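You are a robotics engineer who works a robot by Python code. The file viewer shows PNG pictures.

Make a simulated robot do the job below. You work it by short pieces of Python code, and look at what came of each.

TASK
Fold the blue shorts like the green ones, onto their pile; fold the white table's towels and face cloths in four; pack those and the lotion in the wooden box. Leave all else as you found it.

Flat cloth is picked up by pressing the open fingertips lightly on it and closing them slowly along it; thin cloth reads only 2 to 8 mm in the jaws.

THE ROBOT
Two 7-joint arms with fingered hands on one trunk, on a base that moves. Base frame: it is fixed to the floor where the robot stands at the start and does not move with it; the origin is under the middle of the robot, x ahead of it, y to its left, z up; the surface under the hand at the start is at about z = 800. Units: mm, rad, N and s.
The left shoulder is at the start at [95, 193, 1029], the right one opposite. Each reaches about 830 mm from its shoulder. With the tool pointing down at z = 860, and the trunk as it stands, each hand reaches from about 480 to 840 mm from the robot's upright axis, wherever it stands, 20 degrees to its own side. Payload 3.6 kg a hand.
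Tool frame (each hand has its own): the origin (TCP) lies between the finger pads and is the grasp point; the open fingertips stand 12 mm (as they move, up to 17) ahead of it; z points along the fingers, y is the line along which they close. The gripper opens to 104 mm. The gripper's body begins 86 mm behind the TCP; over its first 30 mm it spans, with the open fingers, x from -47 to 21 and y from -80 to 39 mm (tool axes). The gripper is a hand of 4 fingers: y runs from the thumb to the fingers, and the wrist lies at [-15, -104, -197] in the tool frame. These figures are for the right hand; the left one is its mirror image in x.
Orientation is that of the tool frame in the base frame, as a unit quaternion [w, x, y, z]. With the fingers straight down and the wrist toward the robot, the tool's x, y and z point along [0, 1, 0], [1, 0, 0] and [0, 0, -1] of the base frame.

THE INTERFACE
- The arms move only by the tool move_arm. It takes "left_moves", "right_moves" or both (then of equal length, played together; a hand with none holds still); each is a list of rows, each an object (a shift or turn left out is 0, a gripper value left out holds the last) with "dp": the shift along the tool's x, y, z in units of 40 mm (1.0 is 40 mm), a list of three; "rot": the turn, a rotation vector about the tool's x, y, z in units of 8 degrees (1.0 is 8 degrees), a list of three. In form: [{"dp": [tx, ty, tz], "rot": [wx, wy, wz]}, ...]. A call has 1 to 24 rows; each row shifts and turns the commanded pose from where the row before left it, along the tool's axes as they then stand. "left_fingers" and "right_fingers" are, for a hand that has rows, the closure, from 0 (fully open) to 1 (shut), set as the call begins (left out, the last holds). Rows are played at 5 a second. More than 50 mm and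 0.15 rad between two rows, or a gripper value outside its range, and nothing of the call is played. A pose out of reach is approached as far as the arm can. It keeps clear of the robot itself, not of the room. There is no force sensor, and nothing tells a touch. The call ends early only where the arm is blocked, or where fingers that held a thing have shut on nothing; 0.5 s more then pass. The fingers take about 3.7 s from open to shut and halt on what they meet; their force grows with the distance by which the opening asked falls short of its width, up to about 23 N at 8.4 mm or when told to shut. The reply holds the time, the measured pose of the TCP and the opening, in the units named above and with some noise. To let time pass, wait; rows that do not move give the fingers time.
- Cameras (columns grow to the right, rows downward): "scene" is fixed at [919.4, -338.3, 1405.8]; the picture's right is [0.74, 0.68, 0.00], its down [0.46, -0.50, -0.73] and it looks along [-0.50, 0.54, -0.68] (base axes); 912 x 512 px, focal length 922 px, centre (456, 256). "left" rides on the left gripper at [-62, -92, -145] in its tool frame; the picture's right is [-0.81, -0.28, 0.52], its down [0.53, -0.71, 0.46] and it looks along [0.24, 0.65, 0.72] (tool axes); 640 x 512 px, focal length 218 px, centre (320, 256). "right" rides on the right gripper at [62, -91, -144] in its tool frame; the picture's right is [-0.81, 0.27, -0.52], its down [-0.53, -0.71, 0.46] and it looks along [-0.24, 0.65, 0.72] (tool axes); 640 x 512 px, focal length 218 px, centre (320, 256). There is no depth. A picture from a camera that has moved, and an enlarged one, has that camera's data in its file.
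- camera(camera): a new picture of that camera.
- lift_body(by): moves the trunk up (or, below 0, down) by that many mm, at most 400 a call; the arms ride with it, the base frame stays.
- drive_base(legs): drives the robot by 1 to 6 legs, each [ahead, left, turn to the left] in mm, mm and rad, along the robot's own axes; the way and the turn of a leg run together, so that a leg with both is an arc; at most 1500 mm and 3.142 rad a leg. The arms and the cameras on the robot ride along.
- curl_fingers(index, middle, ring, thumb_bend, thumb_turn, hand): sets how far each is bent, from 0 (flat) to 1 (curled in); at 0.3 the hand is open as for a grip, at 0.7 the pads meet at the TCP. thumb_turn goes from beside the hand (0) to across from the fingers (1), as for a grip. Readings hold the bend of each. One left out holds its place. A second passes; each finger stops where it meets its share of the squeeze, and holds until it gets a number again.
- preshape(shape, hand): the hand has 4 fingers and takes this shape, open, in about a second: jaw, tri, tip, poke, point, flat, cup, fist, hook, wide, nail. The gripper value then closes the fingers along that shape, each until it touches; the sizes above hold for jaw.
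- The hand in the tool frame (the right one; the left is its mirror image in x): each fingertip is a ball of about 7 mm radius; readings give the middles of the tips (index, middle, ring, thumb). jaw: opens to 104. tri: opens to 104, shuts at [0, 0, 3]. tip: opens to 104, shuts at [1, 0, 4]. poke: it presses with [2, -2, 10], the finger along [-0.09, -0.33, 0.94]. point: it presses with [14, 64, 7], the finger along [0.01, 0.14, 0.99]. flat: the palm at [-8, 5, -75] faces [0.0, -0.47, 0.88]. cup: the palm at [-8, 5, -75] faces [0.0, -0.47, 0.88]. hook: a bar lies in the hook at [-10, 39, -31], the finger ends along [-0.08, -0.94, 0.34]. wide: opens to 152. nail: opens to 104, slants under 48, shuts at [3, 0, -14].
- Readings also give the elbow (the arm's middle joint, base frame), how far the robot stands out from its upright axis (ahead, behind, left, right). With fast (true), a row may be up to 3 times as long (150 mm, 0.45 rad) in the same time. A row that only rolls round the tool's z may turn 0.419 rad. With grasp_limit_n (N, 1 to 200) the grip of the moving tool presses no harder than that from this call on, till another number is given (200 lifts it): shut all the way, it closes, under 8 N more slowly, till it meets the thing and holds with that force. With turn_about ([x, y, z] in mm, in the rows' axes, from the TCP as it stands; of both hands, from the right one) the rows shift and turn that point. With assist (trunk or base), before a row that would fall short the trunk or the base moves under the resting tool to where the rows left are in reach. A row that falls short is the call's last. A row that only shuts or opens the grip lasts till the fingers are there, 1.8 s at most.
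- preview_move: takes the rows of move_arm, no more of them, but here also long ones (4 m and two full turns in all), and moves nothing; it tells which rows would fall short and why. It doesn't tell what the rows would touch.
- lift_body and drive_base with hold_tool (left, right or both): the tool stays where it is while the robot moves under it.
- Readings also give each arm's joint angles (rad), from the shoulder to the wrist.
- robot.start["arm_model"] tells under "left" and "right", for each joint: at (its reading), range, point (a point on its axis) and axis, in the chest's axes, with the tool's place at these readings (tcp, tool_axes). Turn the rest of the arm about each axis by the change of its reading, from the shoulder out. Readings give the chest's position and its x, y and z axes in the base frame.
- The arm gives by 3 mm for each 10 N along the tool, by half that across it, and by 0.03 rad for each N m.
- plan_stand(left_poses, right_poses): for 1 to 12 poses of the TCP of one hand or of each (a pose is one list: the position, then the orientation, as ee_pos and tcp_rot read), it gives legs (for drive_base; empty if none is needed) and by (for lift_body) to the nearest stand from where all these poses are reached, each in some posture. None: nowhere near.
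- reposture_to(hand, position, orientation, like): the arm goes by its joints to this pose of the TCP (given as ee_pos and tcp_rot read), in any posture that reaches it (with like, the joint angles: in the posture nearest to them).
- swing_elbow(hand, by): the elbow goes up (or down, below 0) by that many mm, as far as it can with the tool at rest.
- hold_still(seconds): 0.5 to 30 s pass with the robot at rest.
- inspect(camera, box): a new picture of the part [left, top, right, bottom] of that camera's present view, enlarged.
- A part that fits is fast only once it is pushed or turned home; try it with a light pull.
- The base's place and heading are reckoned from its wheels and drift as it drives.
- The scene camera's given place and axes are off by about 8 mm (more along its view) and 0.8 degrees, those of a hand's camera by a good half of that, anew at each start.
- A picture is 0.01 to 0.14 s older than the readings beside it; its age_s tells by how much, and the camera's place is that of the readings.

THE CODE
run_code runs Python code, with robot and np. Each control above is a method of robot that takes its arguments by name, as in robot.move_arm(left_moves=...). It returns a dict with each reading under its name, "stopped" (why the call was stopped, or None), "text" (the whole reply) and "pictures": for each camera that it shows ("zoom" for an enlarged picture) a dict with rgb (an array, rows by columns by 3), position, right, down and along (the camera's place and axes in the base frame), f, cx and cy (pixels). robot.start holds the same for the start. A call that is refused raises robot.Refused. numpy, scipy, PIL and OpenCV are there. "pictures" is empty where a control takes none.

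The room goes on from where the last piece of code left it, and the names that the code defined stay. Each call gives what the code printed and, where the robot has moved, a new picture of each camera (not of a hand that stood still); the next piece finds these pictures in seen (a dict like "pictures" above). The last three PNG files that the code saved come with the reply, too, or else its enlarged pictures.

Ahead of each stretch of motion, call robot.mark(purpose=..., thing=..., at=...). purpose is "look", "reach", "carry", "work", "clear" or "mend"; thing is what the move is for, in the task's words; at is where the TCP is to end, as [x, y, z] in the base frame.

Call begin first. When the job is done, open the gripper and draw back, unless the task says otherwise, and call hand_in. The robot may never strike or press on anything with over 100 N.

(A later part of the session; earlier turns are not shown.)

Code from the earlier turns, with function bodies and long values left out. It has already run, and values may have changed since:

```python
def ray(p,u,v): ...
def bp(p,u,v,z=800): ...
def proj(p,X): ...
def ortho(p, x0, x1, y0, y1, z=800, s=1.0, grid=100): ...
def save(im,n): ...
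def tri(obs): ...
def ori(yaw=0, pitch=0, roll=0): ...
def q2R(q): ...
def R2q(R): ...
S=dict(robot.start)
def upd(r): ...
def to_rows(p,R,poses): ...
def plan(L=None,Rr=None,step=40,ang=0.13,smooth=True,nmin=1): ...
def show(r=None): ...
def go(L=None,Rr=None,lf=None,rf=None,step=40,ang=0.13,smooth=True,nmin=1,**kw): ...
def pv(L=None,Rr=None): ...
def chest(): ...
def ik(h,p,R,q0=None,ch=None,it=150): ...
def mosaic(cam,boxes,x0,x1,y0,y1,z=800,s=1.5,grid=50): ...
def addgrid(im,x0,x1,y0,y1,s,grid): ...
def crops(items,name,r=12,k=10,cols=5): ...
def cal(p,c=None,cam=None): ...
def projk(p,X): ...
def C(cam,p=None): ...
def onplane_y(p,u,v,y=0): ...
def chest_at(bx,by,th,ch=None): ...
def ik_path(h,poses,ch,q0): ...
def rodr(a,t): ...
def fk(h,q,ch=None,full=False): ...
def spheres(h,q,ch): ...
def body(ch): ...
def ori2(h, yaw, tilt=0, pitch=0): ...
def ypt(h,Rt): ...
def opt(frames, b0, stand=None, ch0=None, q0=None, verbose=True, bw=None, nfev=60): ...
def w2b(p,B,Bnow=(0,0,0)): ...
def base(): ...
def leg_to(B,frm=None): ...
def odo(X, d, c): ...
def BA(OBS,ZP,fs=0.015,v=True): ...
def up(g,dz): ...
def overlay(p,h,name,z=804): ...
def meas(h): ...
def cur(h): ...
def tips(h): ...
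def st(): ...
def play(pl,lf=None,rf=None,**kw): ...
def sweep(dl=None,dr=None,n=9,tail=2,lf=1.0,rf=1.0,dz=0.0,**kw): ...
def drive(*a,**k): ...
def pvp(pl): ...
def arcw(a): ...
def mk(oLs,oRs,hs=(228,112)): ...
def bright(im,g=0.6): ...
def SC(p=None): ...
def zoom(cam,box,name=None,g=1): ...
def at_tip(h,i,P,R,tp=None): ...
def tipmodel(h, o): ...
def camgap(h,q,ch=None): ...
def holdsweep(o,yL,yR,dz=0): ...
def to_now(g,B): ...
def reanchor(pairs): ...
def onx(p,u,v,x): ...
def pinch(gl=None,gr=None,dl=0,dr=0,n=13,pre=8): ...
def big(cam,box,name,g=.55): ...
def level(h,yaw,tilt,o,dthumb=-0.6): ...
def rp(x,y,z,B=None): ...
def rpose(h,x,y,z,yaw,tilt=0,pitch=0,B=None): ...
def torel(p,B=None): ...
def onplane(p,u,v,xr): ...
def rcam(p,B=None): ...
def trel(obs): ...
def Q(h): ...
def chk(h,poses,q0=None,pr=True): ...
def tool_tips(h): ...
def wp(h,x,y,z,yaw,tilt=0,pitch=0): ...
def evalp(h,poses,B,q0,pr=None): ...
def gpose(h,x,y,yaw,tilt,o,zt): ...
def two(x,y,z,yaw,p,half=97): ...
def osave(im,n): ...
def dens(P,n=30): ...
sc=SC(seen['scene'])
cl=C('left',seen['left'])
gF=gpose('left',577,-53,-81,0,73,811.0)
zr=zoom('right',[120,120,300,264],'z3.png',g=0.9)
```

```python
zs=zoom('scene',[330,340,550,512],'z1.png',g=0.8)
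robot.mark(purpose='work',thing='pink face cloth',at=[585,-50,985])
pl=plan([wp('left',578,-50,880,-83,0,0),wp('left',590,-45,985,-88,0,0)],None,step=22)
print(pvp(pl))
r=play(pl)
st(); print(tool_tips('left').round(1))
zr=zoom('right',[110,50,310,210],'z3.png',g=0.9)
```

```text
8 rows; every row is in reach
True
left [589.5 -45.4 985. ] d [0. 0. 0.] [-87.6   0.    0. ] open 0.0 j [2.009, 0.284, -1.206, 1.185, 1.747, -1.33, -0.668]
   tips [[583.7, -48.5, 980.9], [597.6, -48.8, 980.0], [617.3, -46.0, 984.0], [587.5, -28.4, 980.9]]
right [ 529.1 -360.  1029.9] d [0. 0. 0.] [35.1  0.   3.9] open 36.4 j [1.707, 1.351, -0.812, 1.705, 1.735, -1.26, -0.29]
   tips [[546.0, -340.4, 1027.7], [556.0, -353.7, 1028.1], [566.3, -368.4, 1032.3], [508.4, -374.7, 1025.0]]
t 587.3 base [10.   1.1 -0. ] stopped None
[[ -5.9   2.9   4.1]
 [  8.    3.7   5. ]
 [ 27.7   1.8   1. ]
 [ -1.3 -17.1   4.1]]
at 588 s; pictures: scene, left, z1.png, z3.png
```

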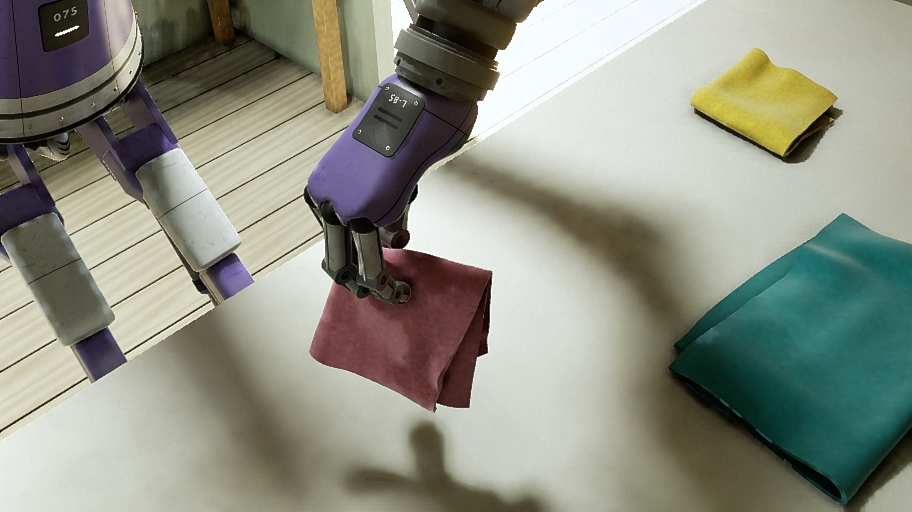

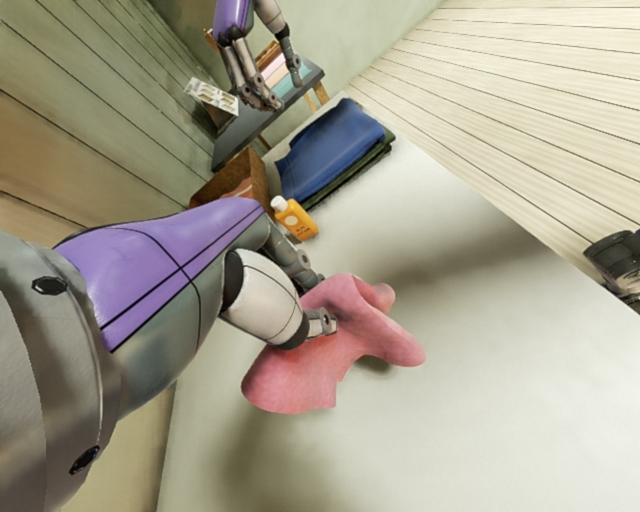

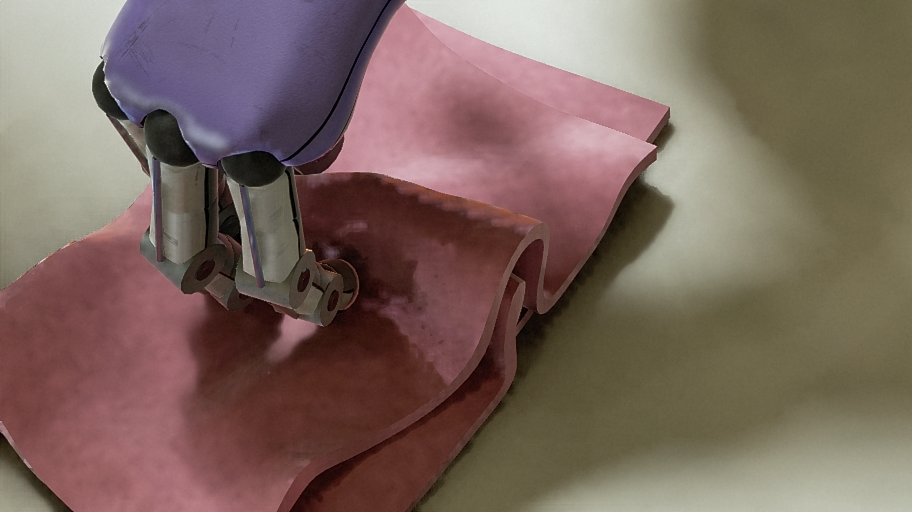

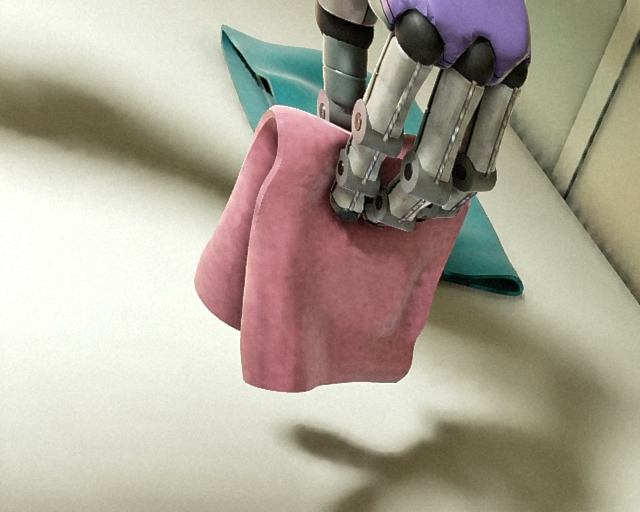

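```python
sc=SC(seen['scene']); cl=C('left',seen['left'])
zs=zoom('scene',[290,230,520,430],'z1.png',g=0.7)
zl2=zoom('left',[230,250,440,420],'z2.png',g=0.9)
print('finger tube end',tri([(sc,310,352),(zr,244,378),(cl,388,290)]))
print('thumb tube end',tri([(zr,196,285),(cl,424,356)]))
print('C',tri([(sc,434,412),(zr,398,382)]))
print('D',tri([(sc,488,353),(cl,335,406)]))
```

```text
finger tube end (array([541.89136447, -73.37237545, 895.75923593]), [array([ 3.6, -2.3]), array([7. , 4.6]), array([ 2.3, -2.2])])
thumb tube end (array([543.95494332,  -0.27631289, 891.74105614]), [array([1.8, 0.4]), array([ 0.9, -0.1])])
C (array([637.89944319, -44.66530377, 874.94607863]), [array([-0.8,  2.7]), array([-1.5, -3.2])])
D (array([641.96559134,  11.19283299, 899.13494619]), [array([ 1. , -0.3]), array([ 0.3, -0.9])])
at 588 s; pictures: z1.png, z2.png
```

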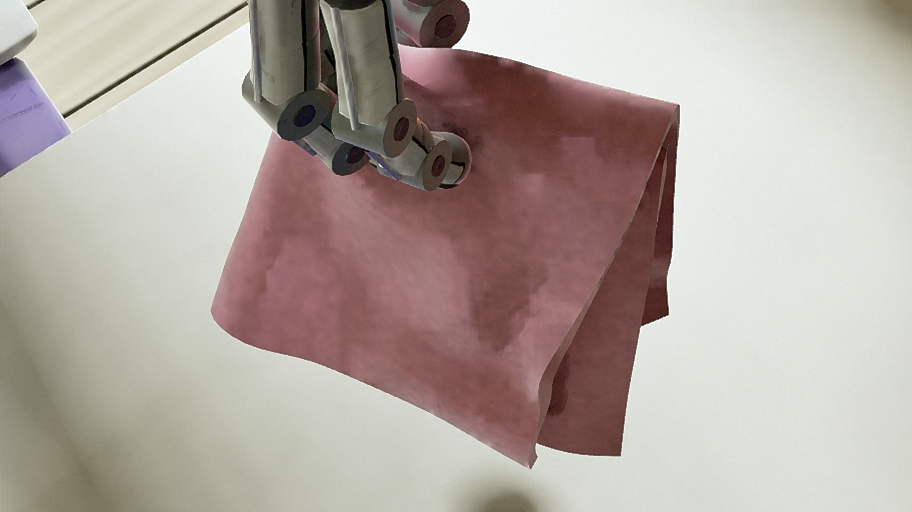

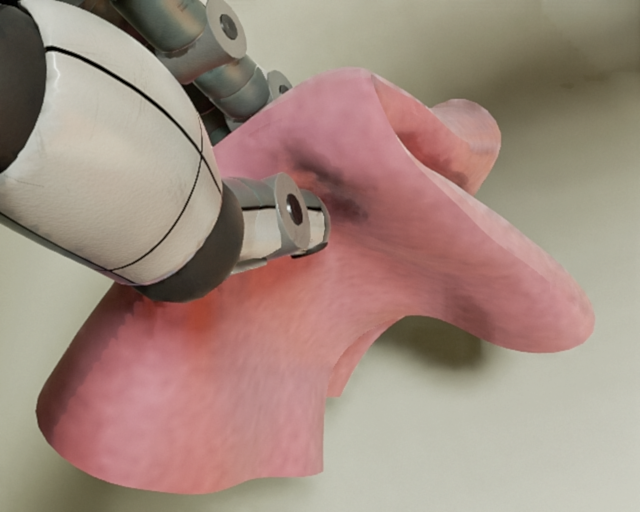

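```python
q0=np.array(S['left_joints']) if 'left_joints' in S else None
print([k for k in S.keys()])
P=[wp('left',800,-400,1045,-90,0,-15),wp('left',800,-395,960,-90,0,-36),wp('left',800,-362,908,-90,0,-38),wp('left',800,-445,838,-90,0,-38),wp('left',800,-480,890,-90,0,-35)]
for B in ((222,-440,0),(222,-480,0)):
    print(B); print(evalp('left',P,B,q0 if q0 is not None else np.array([2.009, 0.284, -1.206, 1.185, 1.747, -1.33, -0.668]),'x'))
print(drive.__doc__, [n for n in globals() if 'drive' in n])
```

```text
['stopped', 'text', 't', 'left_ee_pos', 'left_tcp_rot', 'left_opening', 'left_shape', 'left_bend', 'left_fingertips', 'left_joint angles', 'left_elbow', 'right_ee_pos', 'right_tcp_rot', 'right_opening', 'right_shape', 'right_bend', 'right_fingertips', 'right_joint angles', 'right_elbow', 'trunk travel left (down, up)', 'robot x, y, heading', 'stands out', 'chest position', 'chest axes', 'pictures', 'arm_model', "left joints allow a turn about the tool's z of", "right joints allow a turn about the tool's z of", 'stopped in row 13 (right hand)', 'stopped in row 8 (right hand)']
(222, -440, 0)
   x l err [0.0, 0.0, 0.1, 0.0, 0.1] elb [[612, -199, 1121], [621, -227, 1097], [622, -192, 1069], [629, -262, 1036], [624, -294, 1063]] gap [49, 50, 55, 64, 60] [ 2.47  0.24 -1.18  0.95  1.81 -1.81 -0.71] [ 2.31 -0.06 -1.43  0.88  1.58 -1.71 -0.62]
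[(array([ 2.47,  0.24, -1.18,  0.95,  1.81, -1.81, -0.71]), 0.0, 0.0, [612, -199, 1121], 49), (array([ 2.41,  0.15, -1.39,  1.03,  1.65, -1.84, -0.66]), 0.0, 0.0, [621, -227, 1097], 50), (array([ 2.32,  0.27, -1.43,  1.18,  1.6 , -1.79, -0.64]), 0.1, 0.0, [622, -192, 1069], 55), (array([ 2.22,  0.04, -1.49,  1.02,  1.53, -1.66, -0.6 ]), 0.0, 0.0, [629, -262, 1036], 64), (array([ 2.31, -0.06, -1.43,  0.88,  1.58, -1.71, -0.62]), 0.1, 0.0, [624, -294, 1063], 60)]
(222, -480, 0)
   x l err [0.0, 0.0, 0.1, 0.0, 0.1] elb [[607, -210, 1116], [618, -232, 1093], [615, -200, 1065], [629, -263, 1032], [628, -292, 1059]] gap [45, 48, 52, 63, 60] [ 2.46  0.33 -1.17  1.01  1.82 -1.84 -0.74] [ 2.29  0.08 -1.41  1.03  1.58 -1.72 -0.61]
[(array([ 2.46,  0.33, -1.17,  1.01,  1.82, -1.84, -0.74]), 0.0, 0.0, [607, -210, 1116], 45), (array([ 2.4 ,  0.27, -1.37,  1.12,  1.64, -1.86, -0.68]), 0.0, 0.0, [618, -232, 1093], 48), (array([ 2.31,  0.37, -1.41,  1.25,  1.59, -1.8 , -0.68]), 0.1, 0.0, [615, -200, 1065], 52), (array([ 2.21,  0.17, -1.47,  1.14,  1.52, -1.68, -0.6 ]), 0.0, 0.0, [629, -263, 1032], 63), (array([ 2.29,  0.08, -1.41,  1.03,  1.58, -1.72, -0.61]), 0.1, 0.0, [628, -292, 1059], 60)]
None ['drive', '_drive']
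at 588 s; pictures: none, as the robot has not moved
```

```python
robot.mark(purpose='carry',thing='pink face cloth',at=[800,-395,1045])
pl=plan([wp('left',610,46,1045,-90,0,-12)],None,step=25)
print(pvp(pl))
r=play(pl)
r=drive((200,-440,0))
st(); print(tool_tips('left').round(1))
```

```text
5 rows; every row is in reach
True
left [ 801.9 -395.5 1045.4] d [0. 0. 0.] [-89.8   0.  -12.2] open 0.0 j [2.183, 0.283, -1.21, 0.962, 1.745, -1.644, -0.836]
   tips [[794.2, -396.3, 1040.2], [810.3, -398.7, 1040.4], [829.6, -396.8, 1045.4], [800.5, -377.9, 1045.0]]
right [ 722.5 -801.3 1029.6] d [0. 0. 0.] [35.3 -0.1  3.9] open 36.4 j [1.707, 1.351, -0.812, 1.705, 1.735, -1.26, -0.29]
   tips [[739.3, -781.6, 1027.4], [749.3, -794.9, 1027.8], [759.7, -809.5, 1031.9], [701.8, -816.1, 1024.6]]
t 593.9 base [ 202.1 -445.6   -0. ] stopped None
[[ -7.7   1.8   4.9]
 [  8.4   4.2   4.2]
 [ 27.7   1.4  -0.3]
 [ -1.3 -17.1   4.1]]
at 594 s; pictures: scene, right, left
```

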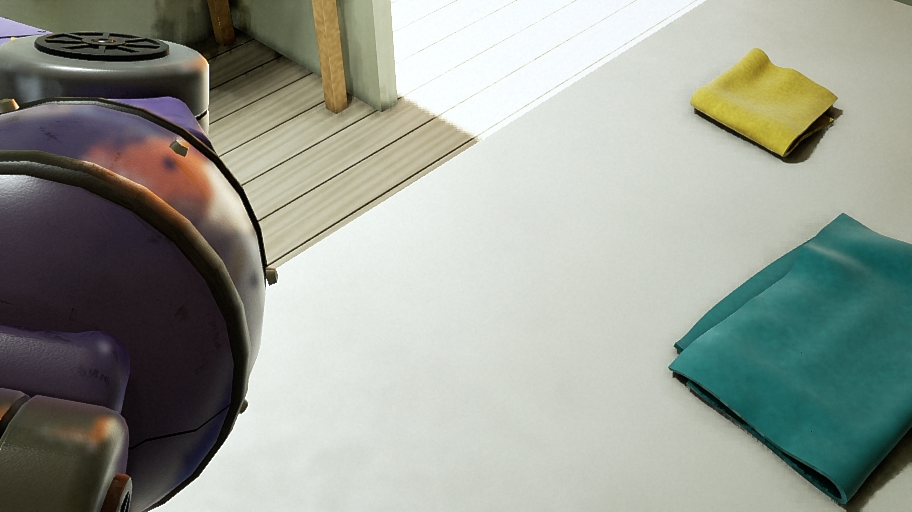

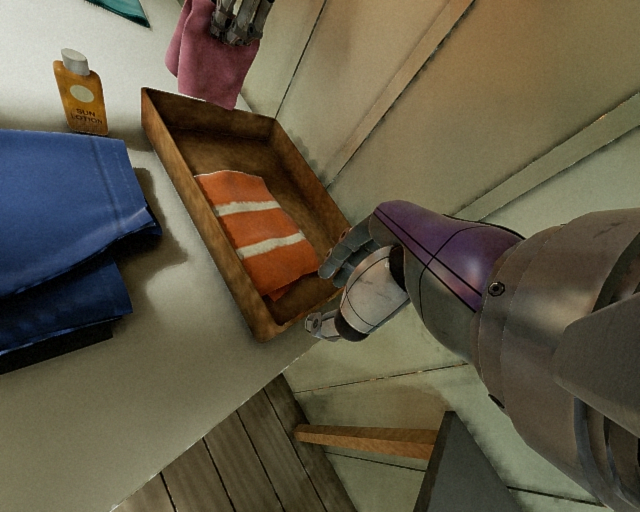

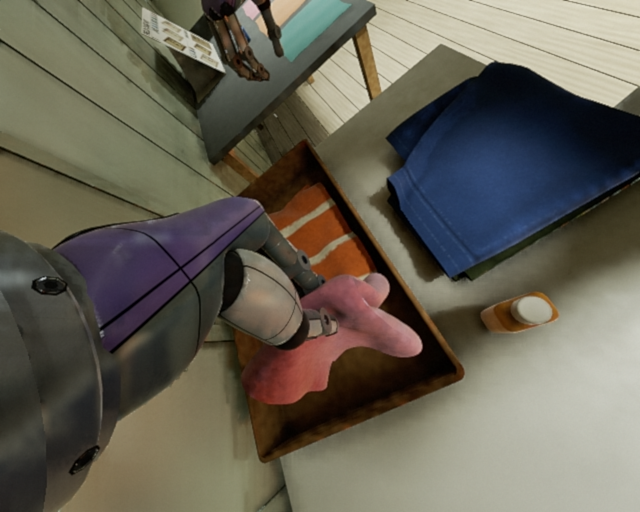

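```python
cl=C('left',seen['left']); cr=C('right',seen['right'])
osave(bright(np.array(ortho(cl,680,1080,-560,-240,z=881,s=2.2,grid=50)),0.6),'o.png')
osave(bright(np.array(ortho(cr,680,1080,-860,-240,z=822,s=1.4,grid=50)),0.6),'o2.png')
print(tri([(cl,462,374),(cr,143,89)]), tri([(cl,263,461),(cr,276,119)]))
print('lotion cap',tri([(cl,533,310),(cr,74,54)]))
```

```text
(array([ 739.40631973, -294.31136175,  878.8351536 ]), [array([ 0.4, -0. ]), array([0.3, 0.1])]) (array([1046.95200671, -290.7986136 ,  880.83067696]), [array([-1.2,  0.2]), array([-0.6,  0.1])])
lotion cap (array([ 652.29148823, -325.11596828,  922.09744089]), [array([-0.3,  0. ]), array([-0.2, -0.1])])
at 594 s; pictures: o.png, o2.png
```

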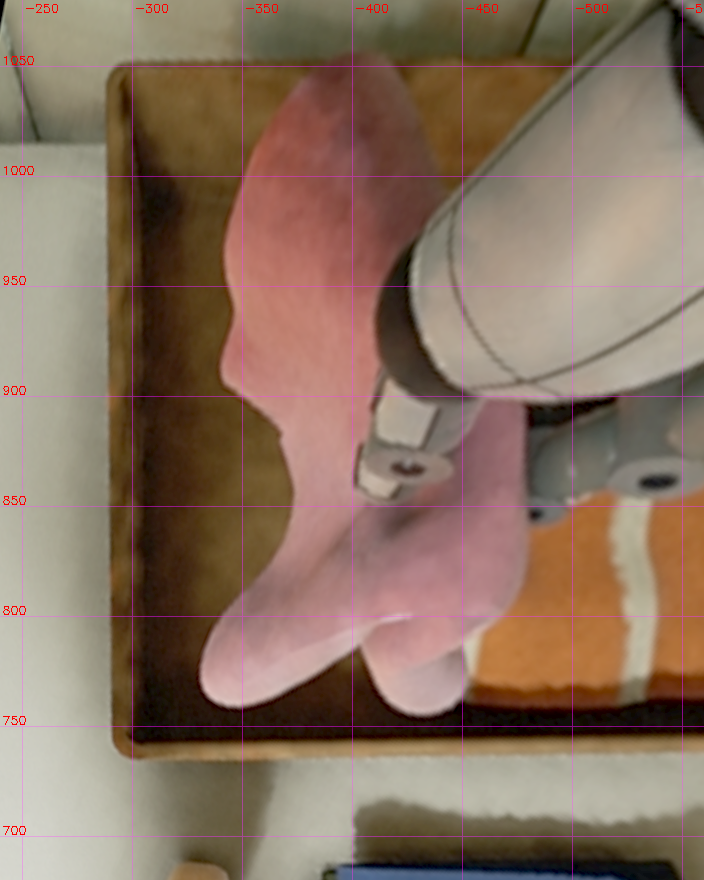

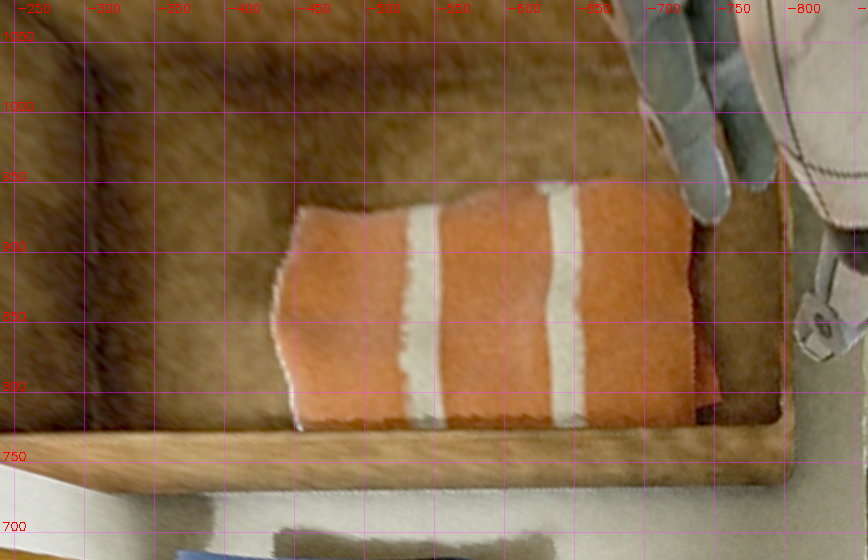

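```python
robot.mark(purpose='carry',thing='pink face cloth',at=[807,-368,912])
pl=plan([wp('left',807,-396,985,-90,0,-28),wp('left',807,-392,945,-90,0,-36),wp('left',807,-372,918,-90,0,-38)],None,step=16)
print(pvp(pl))
r=play(pl)
st(); print(tool_tips('left').round(1))
zr=zoom('right',[130,60,310,204],'z3.png',g=0.7)
```

```text
9 rows; every row is in reach
True
left [ 806.8 -371.5  917.9] d [0. 0. 0.] [-89.8   0.2 -38. ] open 0.0 j [2.087, 0.148, -1.492, 0.911, 1.492, -1.628, -0.815]
   tips [[798.9, -370.3, 914.4], [814.9, -371.7, 912.8], [834.5, -372.8, 917.3], [806.6, -355.6, 925.2]]
right [ 722.5 -801.3 1029.8] d [0. 0. 0.] [35.3  0.1  3.9] open 36.4 j [1.71, 1.349, -0.81, 1.705, 1.735, -1.264, -0.288]
   tips [[739.3, -781.6, 1027.6], [749.3, -794.9, 1028.0], [759.7, -809.5, 1032.2], [701.8, -816.1, 1024.9]]
t 597.1 base [ 202.1 -445.7   -0. ] stopped None
[[ -7.9   1.2   3.5]
 [  8.1   3.3   3.9]
 [ 27.7   1.4  -0.3]
 [ -0.2 -17.    4. ]]
at 597 s; pictures: scene, left, z3.png
```

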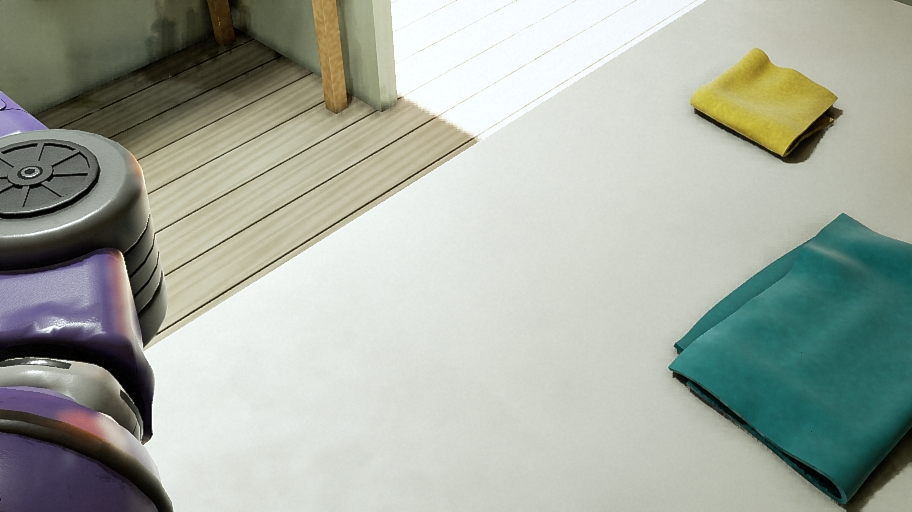

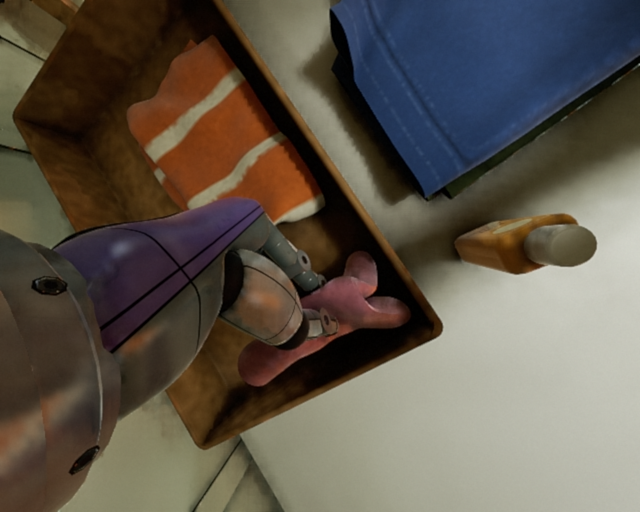

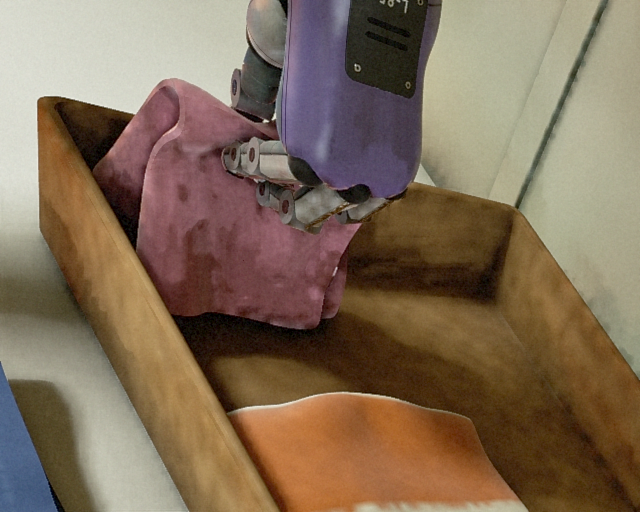

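```python
cl=C('left',seen['left'])
zl2=zoom('left',[300,230,440,342],'z2.png',g=0.6)
print('finger tube',tri([(cl,360,254),(zr,152,290)]))
print('thumb tube',tri([(cl,409,313),(zr,96,175)]))
for z in (812,820,830): print(z,[bp(zr,*uv,z).round(0) for uv in [(180,316),(260,322),(315,328),(338,315)]])
```

```text
finger tube (array([ 761.56245273, -386.07360478,  844.05239401]), [array([ 3.1, -0.8]), array([7.2, 1.5])])
thumb tube (array([ 755.05060204, -312.23867294,  857.01962669]), [array([-0.,  0.]), array([-0.1, -0.1])])
812 [array([ 782., -364.,  812.]), array([ 829., -363.,  812.]), array([ 864., -364.,  812.]), array([ 887., -349.,  812.])]
820 [array([ 778., -374.,  820.]), array([ 823., -373.,  820.]), array([ 858., -374.,  820.]), array([ 881., -359.,  820.])]
830 [array([ 773., -387.,  830.]), array([ 817., -386.,  830.]), array([ 851., -387.,  830.]), array([ 873., -372.,  830.])]
at 597 s; pictures: z2.png
```

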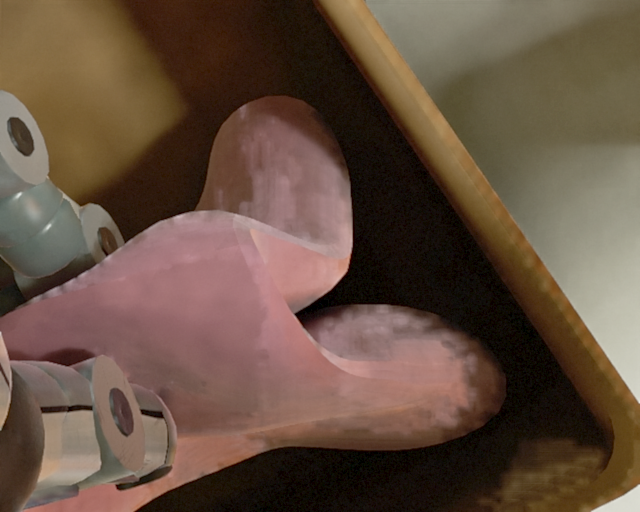

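```python
robot.mark(purpose='carry',thing='pink face cloth',at=[807,-450,850])
W=[(807,-352,928),(807,-338,924),(807,-340,908),(807,-352,899),(807,-388,893),(807,-424,874)]
pl=plan([wp('left',x,y,z,-90,0,-38) for x,y,z in W],None,step=13)
print(pvp(pl))
r=play(pl)
st(); print(tool_tips('left').round(1))
zr=zoom('right',[130,60,310,204],'z3.png',g=0.7)
zl2=zoom('left',[230,220,450,396],'z2.png',g=0.6)
```

```text
12 rows; every row is in reach
True
left [ 806.8 -424.9  874. ] d [0. 0. 0.] [-90.2  -0.3 -38.2] open 0.0 j [2.009, -0.044, -1.48, 0.689, 1.421, -1.573, -0.845]
   tips [[798.9, -423.7, 870.5], [814.9, -425.1, 868.9], [834.5, -426.2, 873.2], [806.6, -409.1, 881.4]]
right [ 722.6 -801.4 1029.7] d [0. 0. 0.] [35.3  0.1  3.9] open 36.4 j [1.71, 1.349, -0.81, 1.705, 1.735, -1.264, -0.288]
   tips [[739.4, -781.7, 1027.5], [749.4, -795.0, 1027.9], [759.8, -809.6, 1032.1], [701.9, -816.2, 1024.8]]
t 600.1 base [ 202.2 -445.8   -0. ] stopped None
[[ -7.9   1.2   3.5]
 [  8.1   3.3   3.9]
 [ 27.7   1.4  -0.3]
 [ -0.2 -17.    4. ]]
at 600 s; pictures: scene, left, z3.png, z2.png
```

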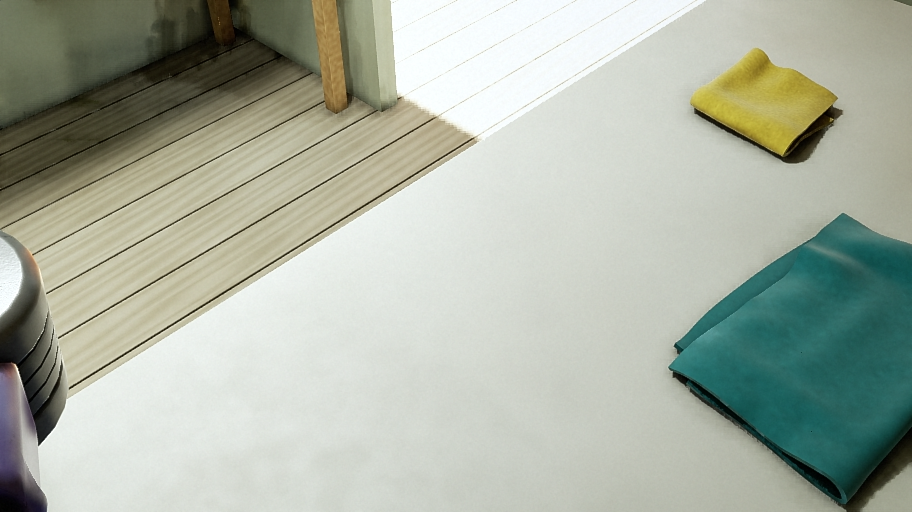

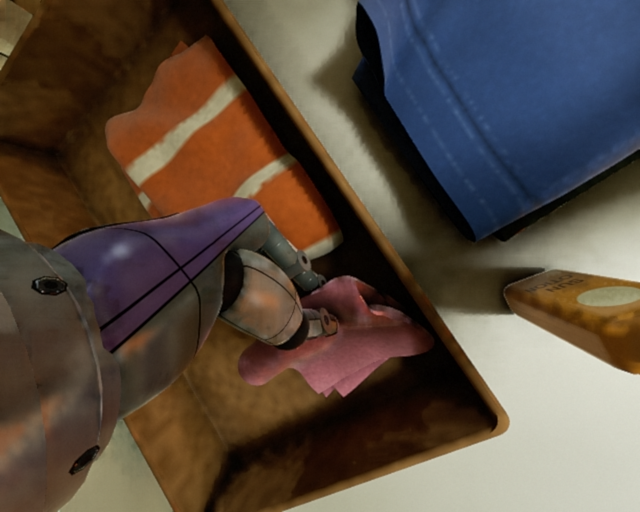

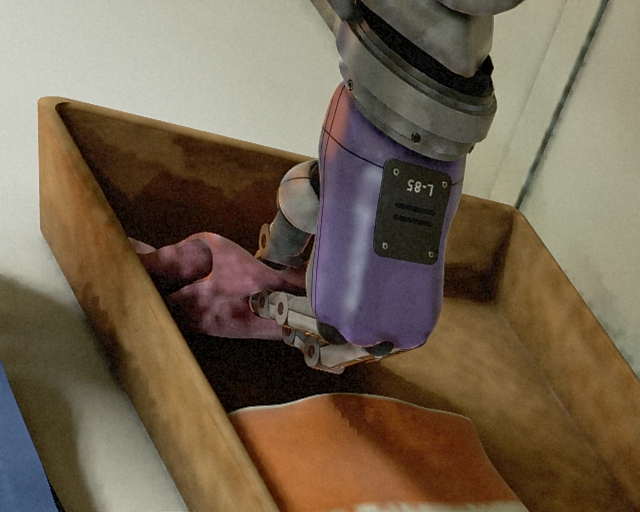

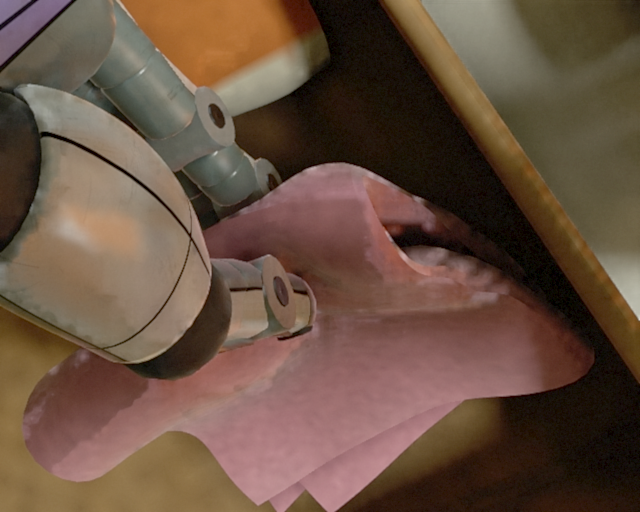

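```python
cl=C('left',seen['left'])
print([bp(cl,*uv,822).round(0) for uv in [(320,394),(326,398),(344,397),(433,345)]])
robot.mark(purpose='carry',thing='pink face cloth',at=[807,-444,842])
r=go([wp('left',807,-438,856,-90,0,-38),wp('left',807,-444,842,-90,0,-38)],None,step=10)
st()
zl2=zoom('left',[230,220,480,420],'z2.png',g=0.6)
```

```text
[array([ 881., -335.,  822.]), array([ 877., -329.,  822.]), array([ 858., -322.,  822.]), array([ 752., -331.,  822.])]
left [ 806.7 -444.   842.2] d [0. 0. 0.] [-90.    0.1 -37.7] open 0.0 j [1.958, -0.129, -1.485, 0.567, 1.391, -1.508, -0.88]
   tips [[798.8, -442.8, 838.7], [814.8, -444.2, 837.1], [834.4, -445.3, 841.6], [806.5, -428.1, 849.4]]
right [ 722.5 -801.2 1029.8] d [0. 0. 0.] [35.3  0.1  3.9] open 36.4 j [1.71, 1.349, -0.81, 1.705, 1.735, -1.264, -0.288]
   tips [[739.3, -781.5, 1027.6], [749.3, -794.8, 1028.0], [759.7, -809.4, 1032.2], [701.8, -816.0, 1024.9]]
t 601.6 base [ 202.2 -445.8   -0. ] stopped None
at 602 s; pictures: scene, left, z2.png
```

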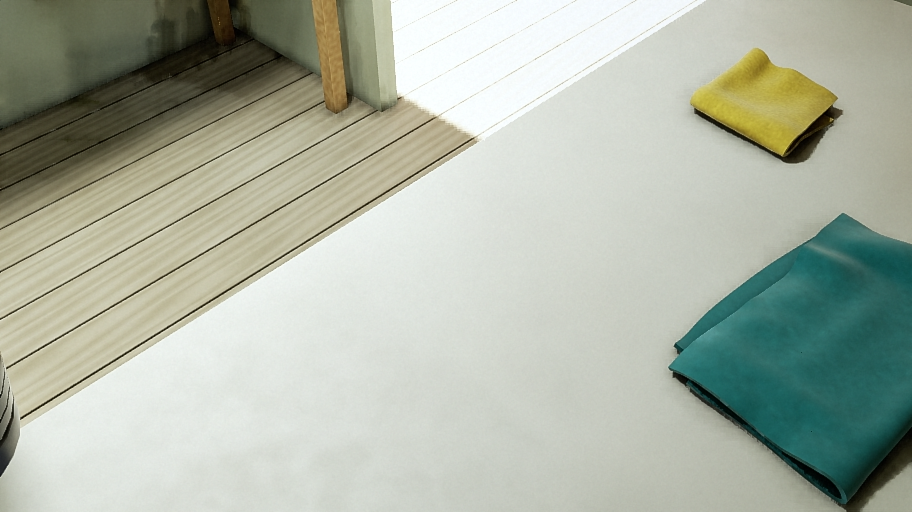

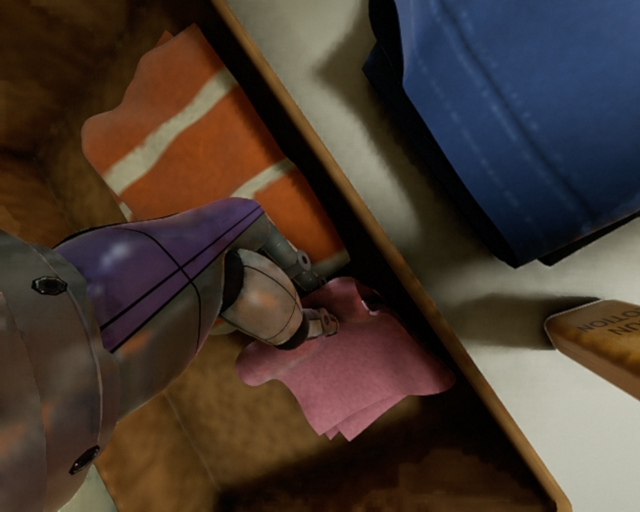

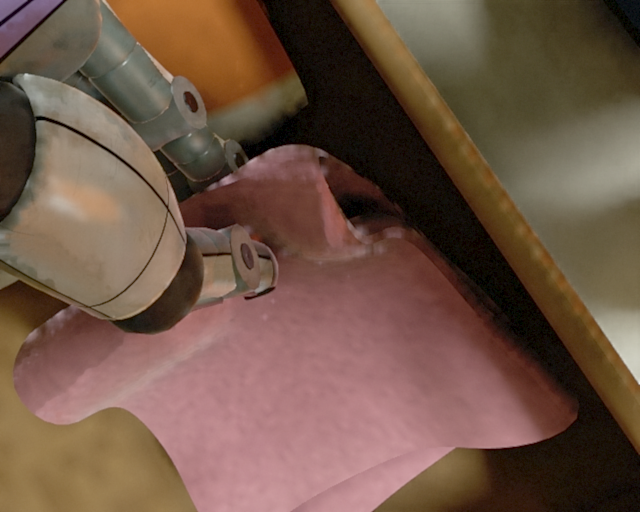

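```python
robot.mark(purpose='clear',thing='pink face cloth',at=[807,-500,890])
r=go([wp('left',807,-446,846,-90,0,-38),wp('left',807,-452,851,-90,0,-38)],None,lf=0.68,step=2.6)
r=go([wp('left',807,-478,868,-90,0,-36),wp('left',805,-500,900,-88,0,-30),wp('left',800,-480,975,-70,0,-10)],None,step=16)
st()
zr=zoom('right',[130,60,310,204],'z3.png',g=0.7)
```

```text
left [ 800.  -479.5  975. ] d [0. 0. 0.] [-70.    0.4 -10. ] open 34.4 j [2.068, 0.223, -1.299, 1.136, 1.571, -1.346, -0.337]
   tips [[802.4, -503.2, 967.2], [818.6, -497.2, 967.3], [833.0, -492.3, 970.9], [792.0, -455.7, 976.3]]
right [ 722.4 -801.3 1029.7] d [0. 0. 0.] [35.3 -0.1  3.9] open 36.4 j [1.705, 1.351, -0.813, 1.705, 1.735, -1.257, -0.29]
   tips [[739.2, -781.6, 1027.5], [749.2, -794.9, 1027.9], [759.6, -809.5, 1032.0], [701.7, -816.1, 1024.7]]
t 605.7 base [ 202.1 -445.7   -0. ] stopped None
at 606 s; pictures: scene, left, z3.png
```

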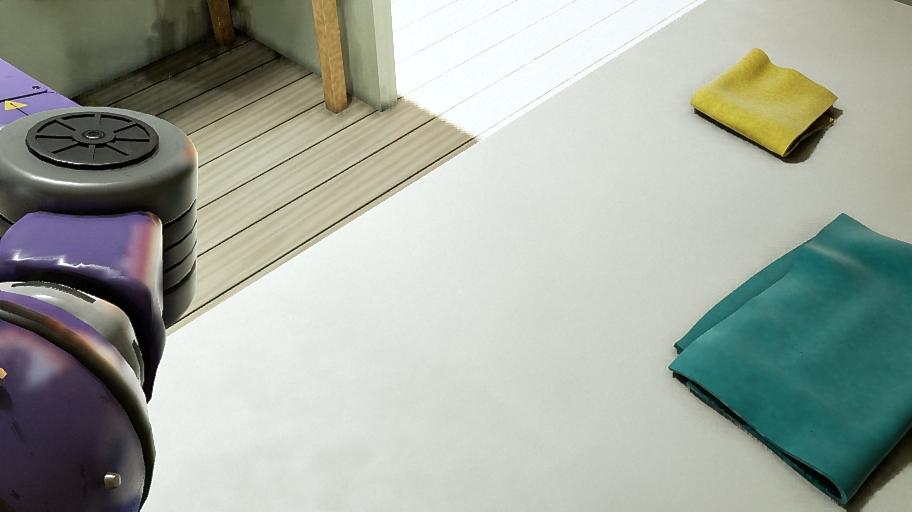

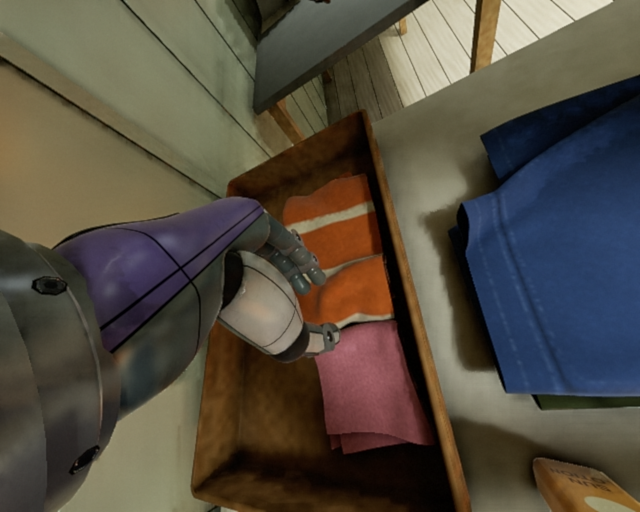

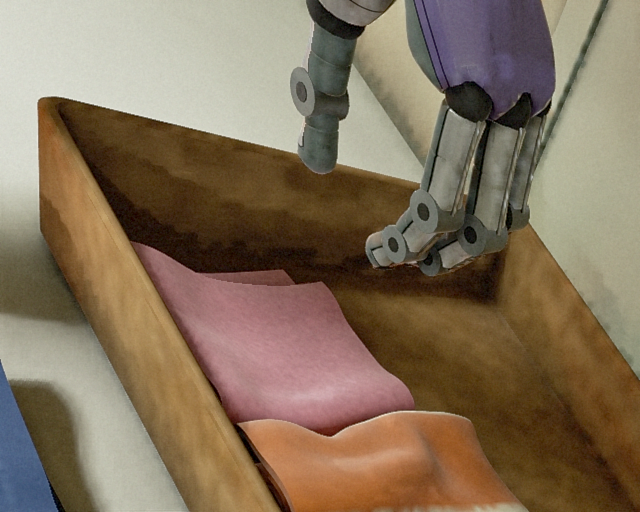

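```python
zl2=zoom('left',[230,150,480,470],'z2.png',g=0.6)
cl=C('left',seen['left'])
osave(bright(np.array(ortho(cl,720,1060,-820,-280,z=830,s=1.7,grid=50)),0.6),'o.png')
zr2=zoom('right',[170,140,350,310],'z3.png',g=0.7)
```

```text
at 606 s; pictures: z2.png, o.png, z3.png
```

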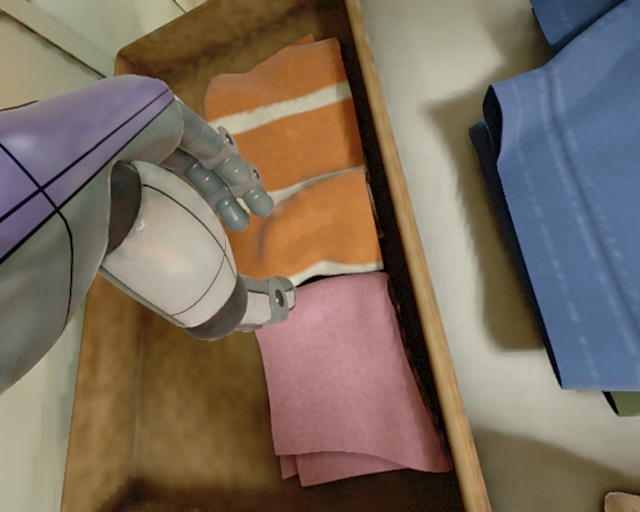

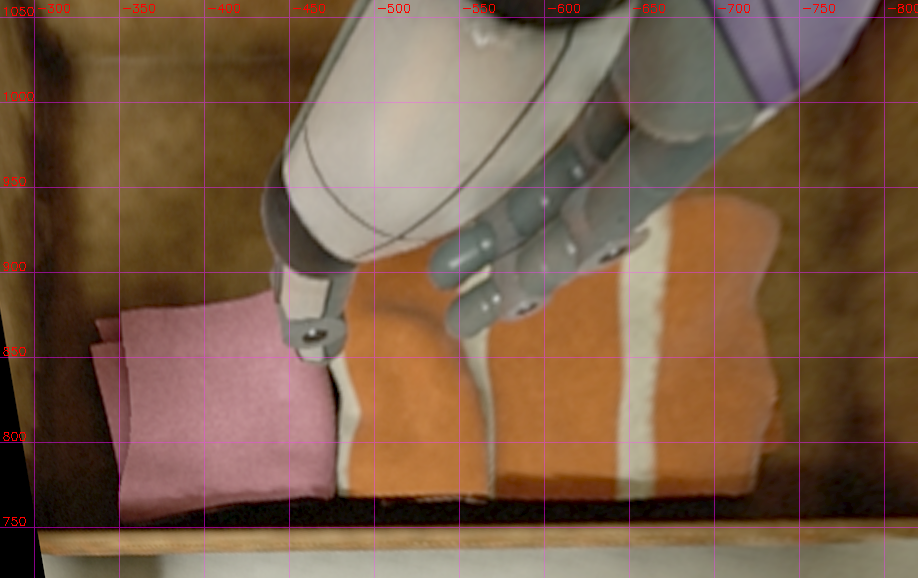

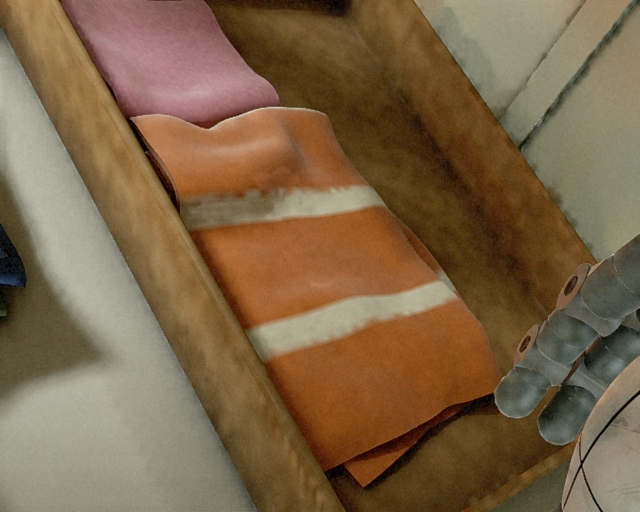

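```python
gO=gpose('right',850,-665,40,0,36,830.0)
robot.mark(purpose='mend',thing='orange towel',at=[850,-665,834])
pl=plan([wp('left',780,-400,1005,-40,0,0),wp('left',765,-300,1010,-10,0,4)],[wp('right',820,-700,950,38,0,2),up(gO,35)],step=30)
print(pvp(pl))
r=play(pl)
r=go(None,[up(gO,10),gO],step=12)
st()
```

```text
10 rows; every row is in reach
True
left [ 764.5 -300.8 1010.2] d [0. 0. 0.] [-9.9 -0.1  3.7] open 34.4 j [2.087, 0.883, -1.319, 1.974, 1.094, -1.351, 0.922]
   tips [[787.4, -310.8, 1008.1], [790.3, -293.7, 1008.0], [792.4, -278.7, 1011.5], [740.2, -296.0, 1005.5]]
right [ 850.1 -665.5  834.4] d [ 0.1 -0.5  0.5] [40.2 -0.1  1.3] open 36.4 j [1.592, 0.759, -1.019, 1.265, 1.393, -0.988, -0.365]
   tips [[865.1, -644.6, 831.1], [876.2, -656.9, 831.5], [887.9, -670.5, 835.5], [830.6, -682.1, 830.6]]
t 609.3 base [ 202.1 -445.7   -0. ] stopped None
at 609 s; pictures: scene, right, left
```

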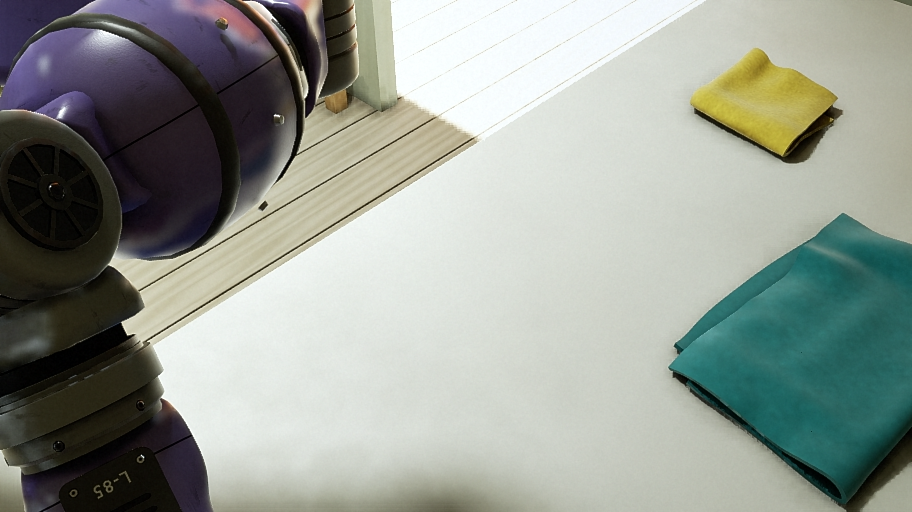

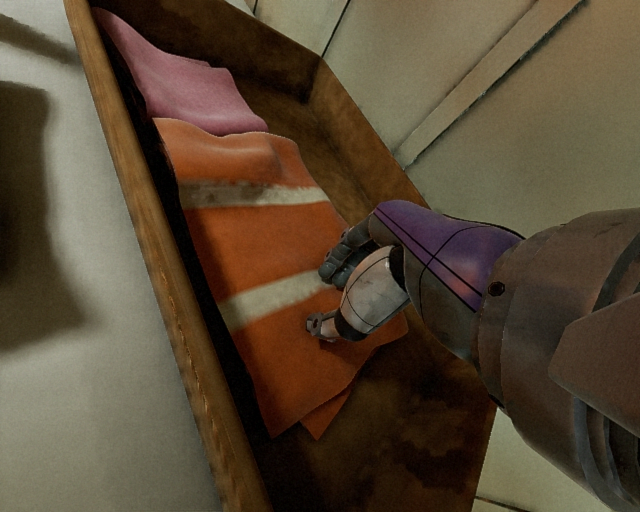

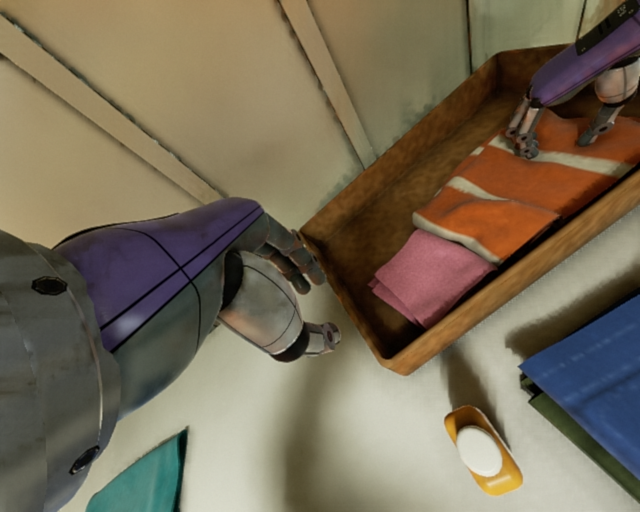

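```python
g1=up(gO,-3.0)
r=go(None,[g1],step=3)
print(meas('right')[0].round(1), g1[0].round(1))
g2=(g1[0]+np.array([0,-26,0]),g1[1])
robot.mark(purpose='mend',thing='orange towel',at=g2[0].round(0).tolist())
r=go(None,[g2],step=5)
st()
zl2=zoom('left',[400,80,640,272],'z2.png',g=0.7)
```

```text
[ 850.  -665.5  833. ] [ 850.  -665.   830.9]
left [ 764.5 -300.5 1010.1] d [0. 0. 0.] [-9.9 -0.1  3.7] open 34.4 j [2.087, 0.883, -1.319, 1.974, 1.094, -1.351, 0.922]
   tips [[787.4, -310.5, 1008.0], [790.3, -293.4, 1007.9], [792.4, -278.4, 1011.4], [740.2, -295.7, 1005.4]]
right [ 850.3 -690.   833.2] d [0.3 1.  2.3] [40.3 -0.1  1.5] open 37.2 j [1.581, 0.784, -0.991, 1.225, 1.438, -0.997, -0.449]
   tips [[865.3, -669.0, 830.0], [876.4, -681.4, 830.4], [888.1, -694.9, 834.4], [830.8, -706.6, 829.3]]
t 611.5 base [ 202.1 -445.7   -0. ] stopped None
at 611 s; pictures: scene, right, z2.png
```

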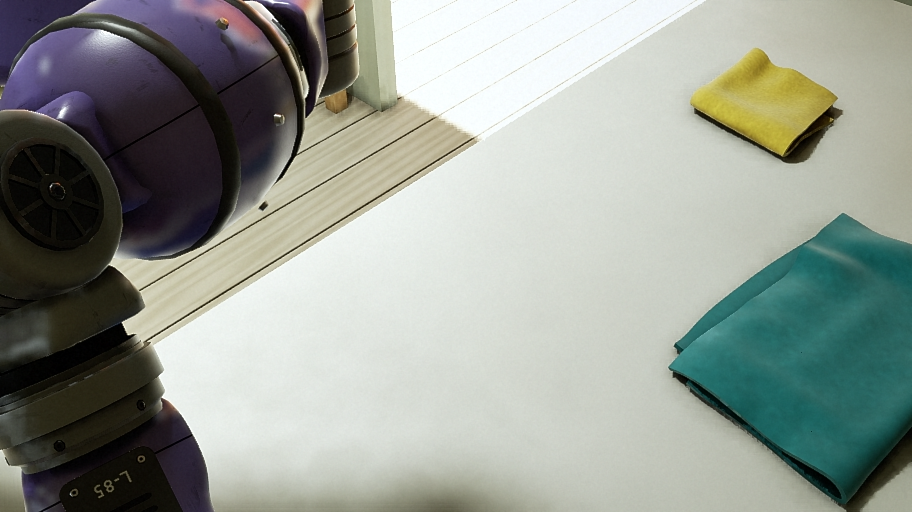

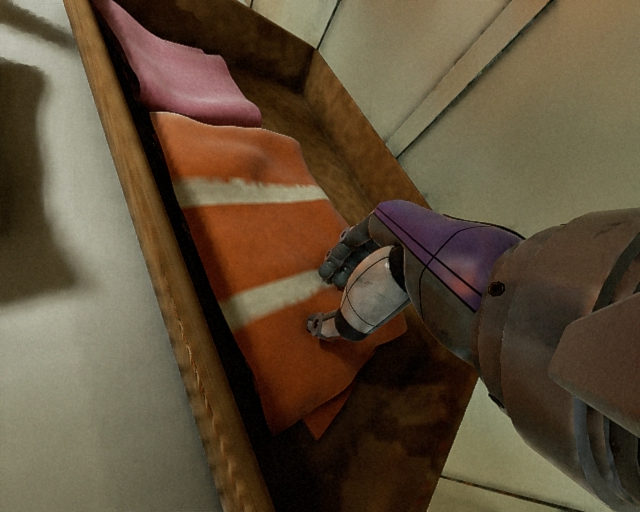

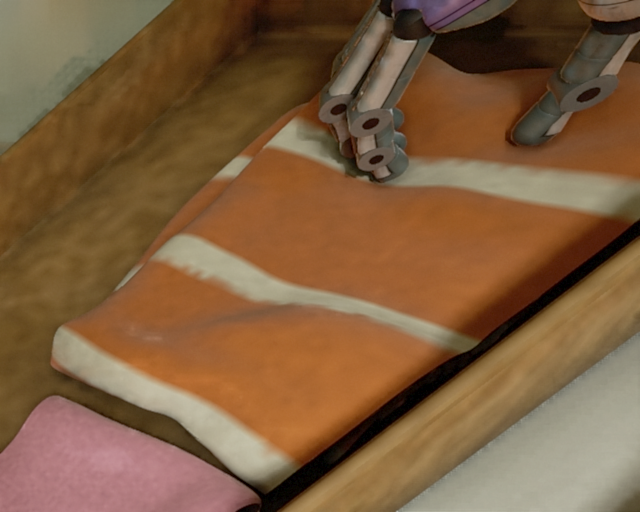

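```python
robot.mark(purpose='clear',thing='orange towel',at=[745,-690,1005])
r=go(None,[wp('right',848,-691,870,40,0,1),wp('right',815,-691,950,48,0,2),wp('right',745,-690,1005,60,0,3)],step=28)
sc=SC(seen['scene'])
for uv in [(385,110),(397,98),(337,112),(310,72),(222,45),(240,32),(0,128),(700,0),(480,140)]:
    print(uv,bp(sc,*uv,0).round(0))
print(S['stands out'])
for uv in [(692,100),(785,156),(838,97),(757,48)]: print(bp(sc,*uv,812).round(0))
print('edge',bp(sc,480,140,800).round(0),bp(sc,700,0,800).round(0),bp(sc,255,282,800).round(0))
```

```text
(385, 110) [-648. 1055.    0.]
(397, 98) [-666. 1119.    0.]
(337, 112) [-739.  960.    0.]
(310, 72) [-951. 1042.    0.]
(222, 45) [-1268.   961.     0.]
(240, 32) [-1291.  1046.     0.]
(0, 128) [-1355.   293.     0.]
(700, 0) [-349. 2179.    0.]
(480, 140) [-362. 1128.    0.]
[620.0, 270.0, 480.0, 520.0]
[511. 520. 812.]
[644. 495. 812.]
[634. 641. 812.]
[507. 677. 812.]
edge [369. 306. 800.] [375. 759. 800.] [364. -10. 800.]
at 614 s; pictures: scene, right
```

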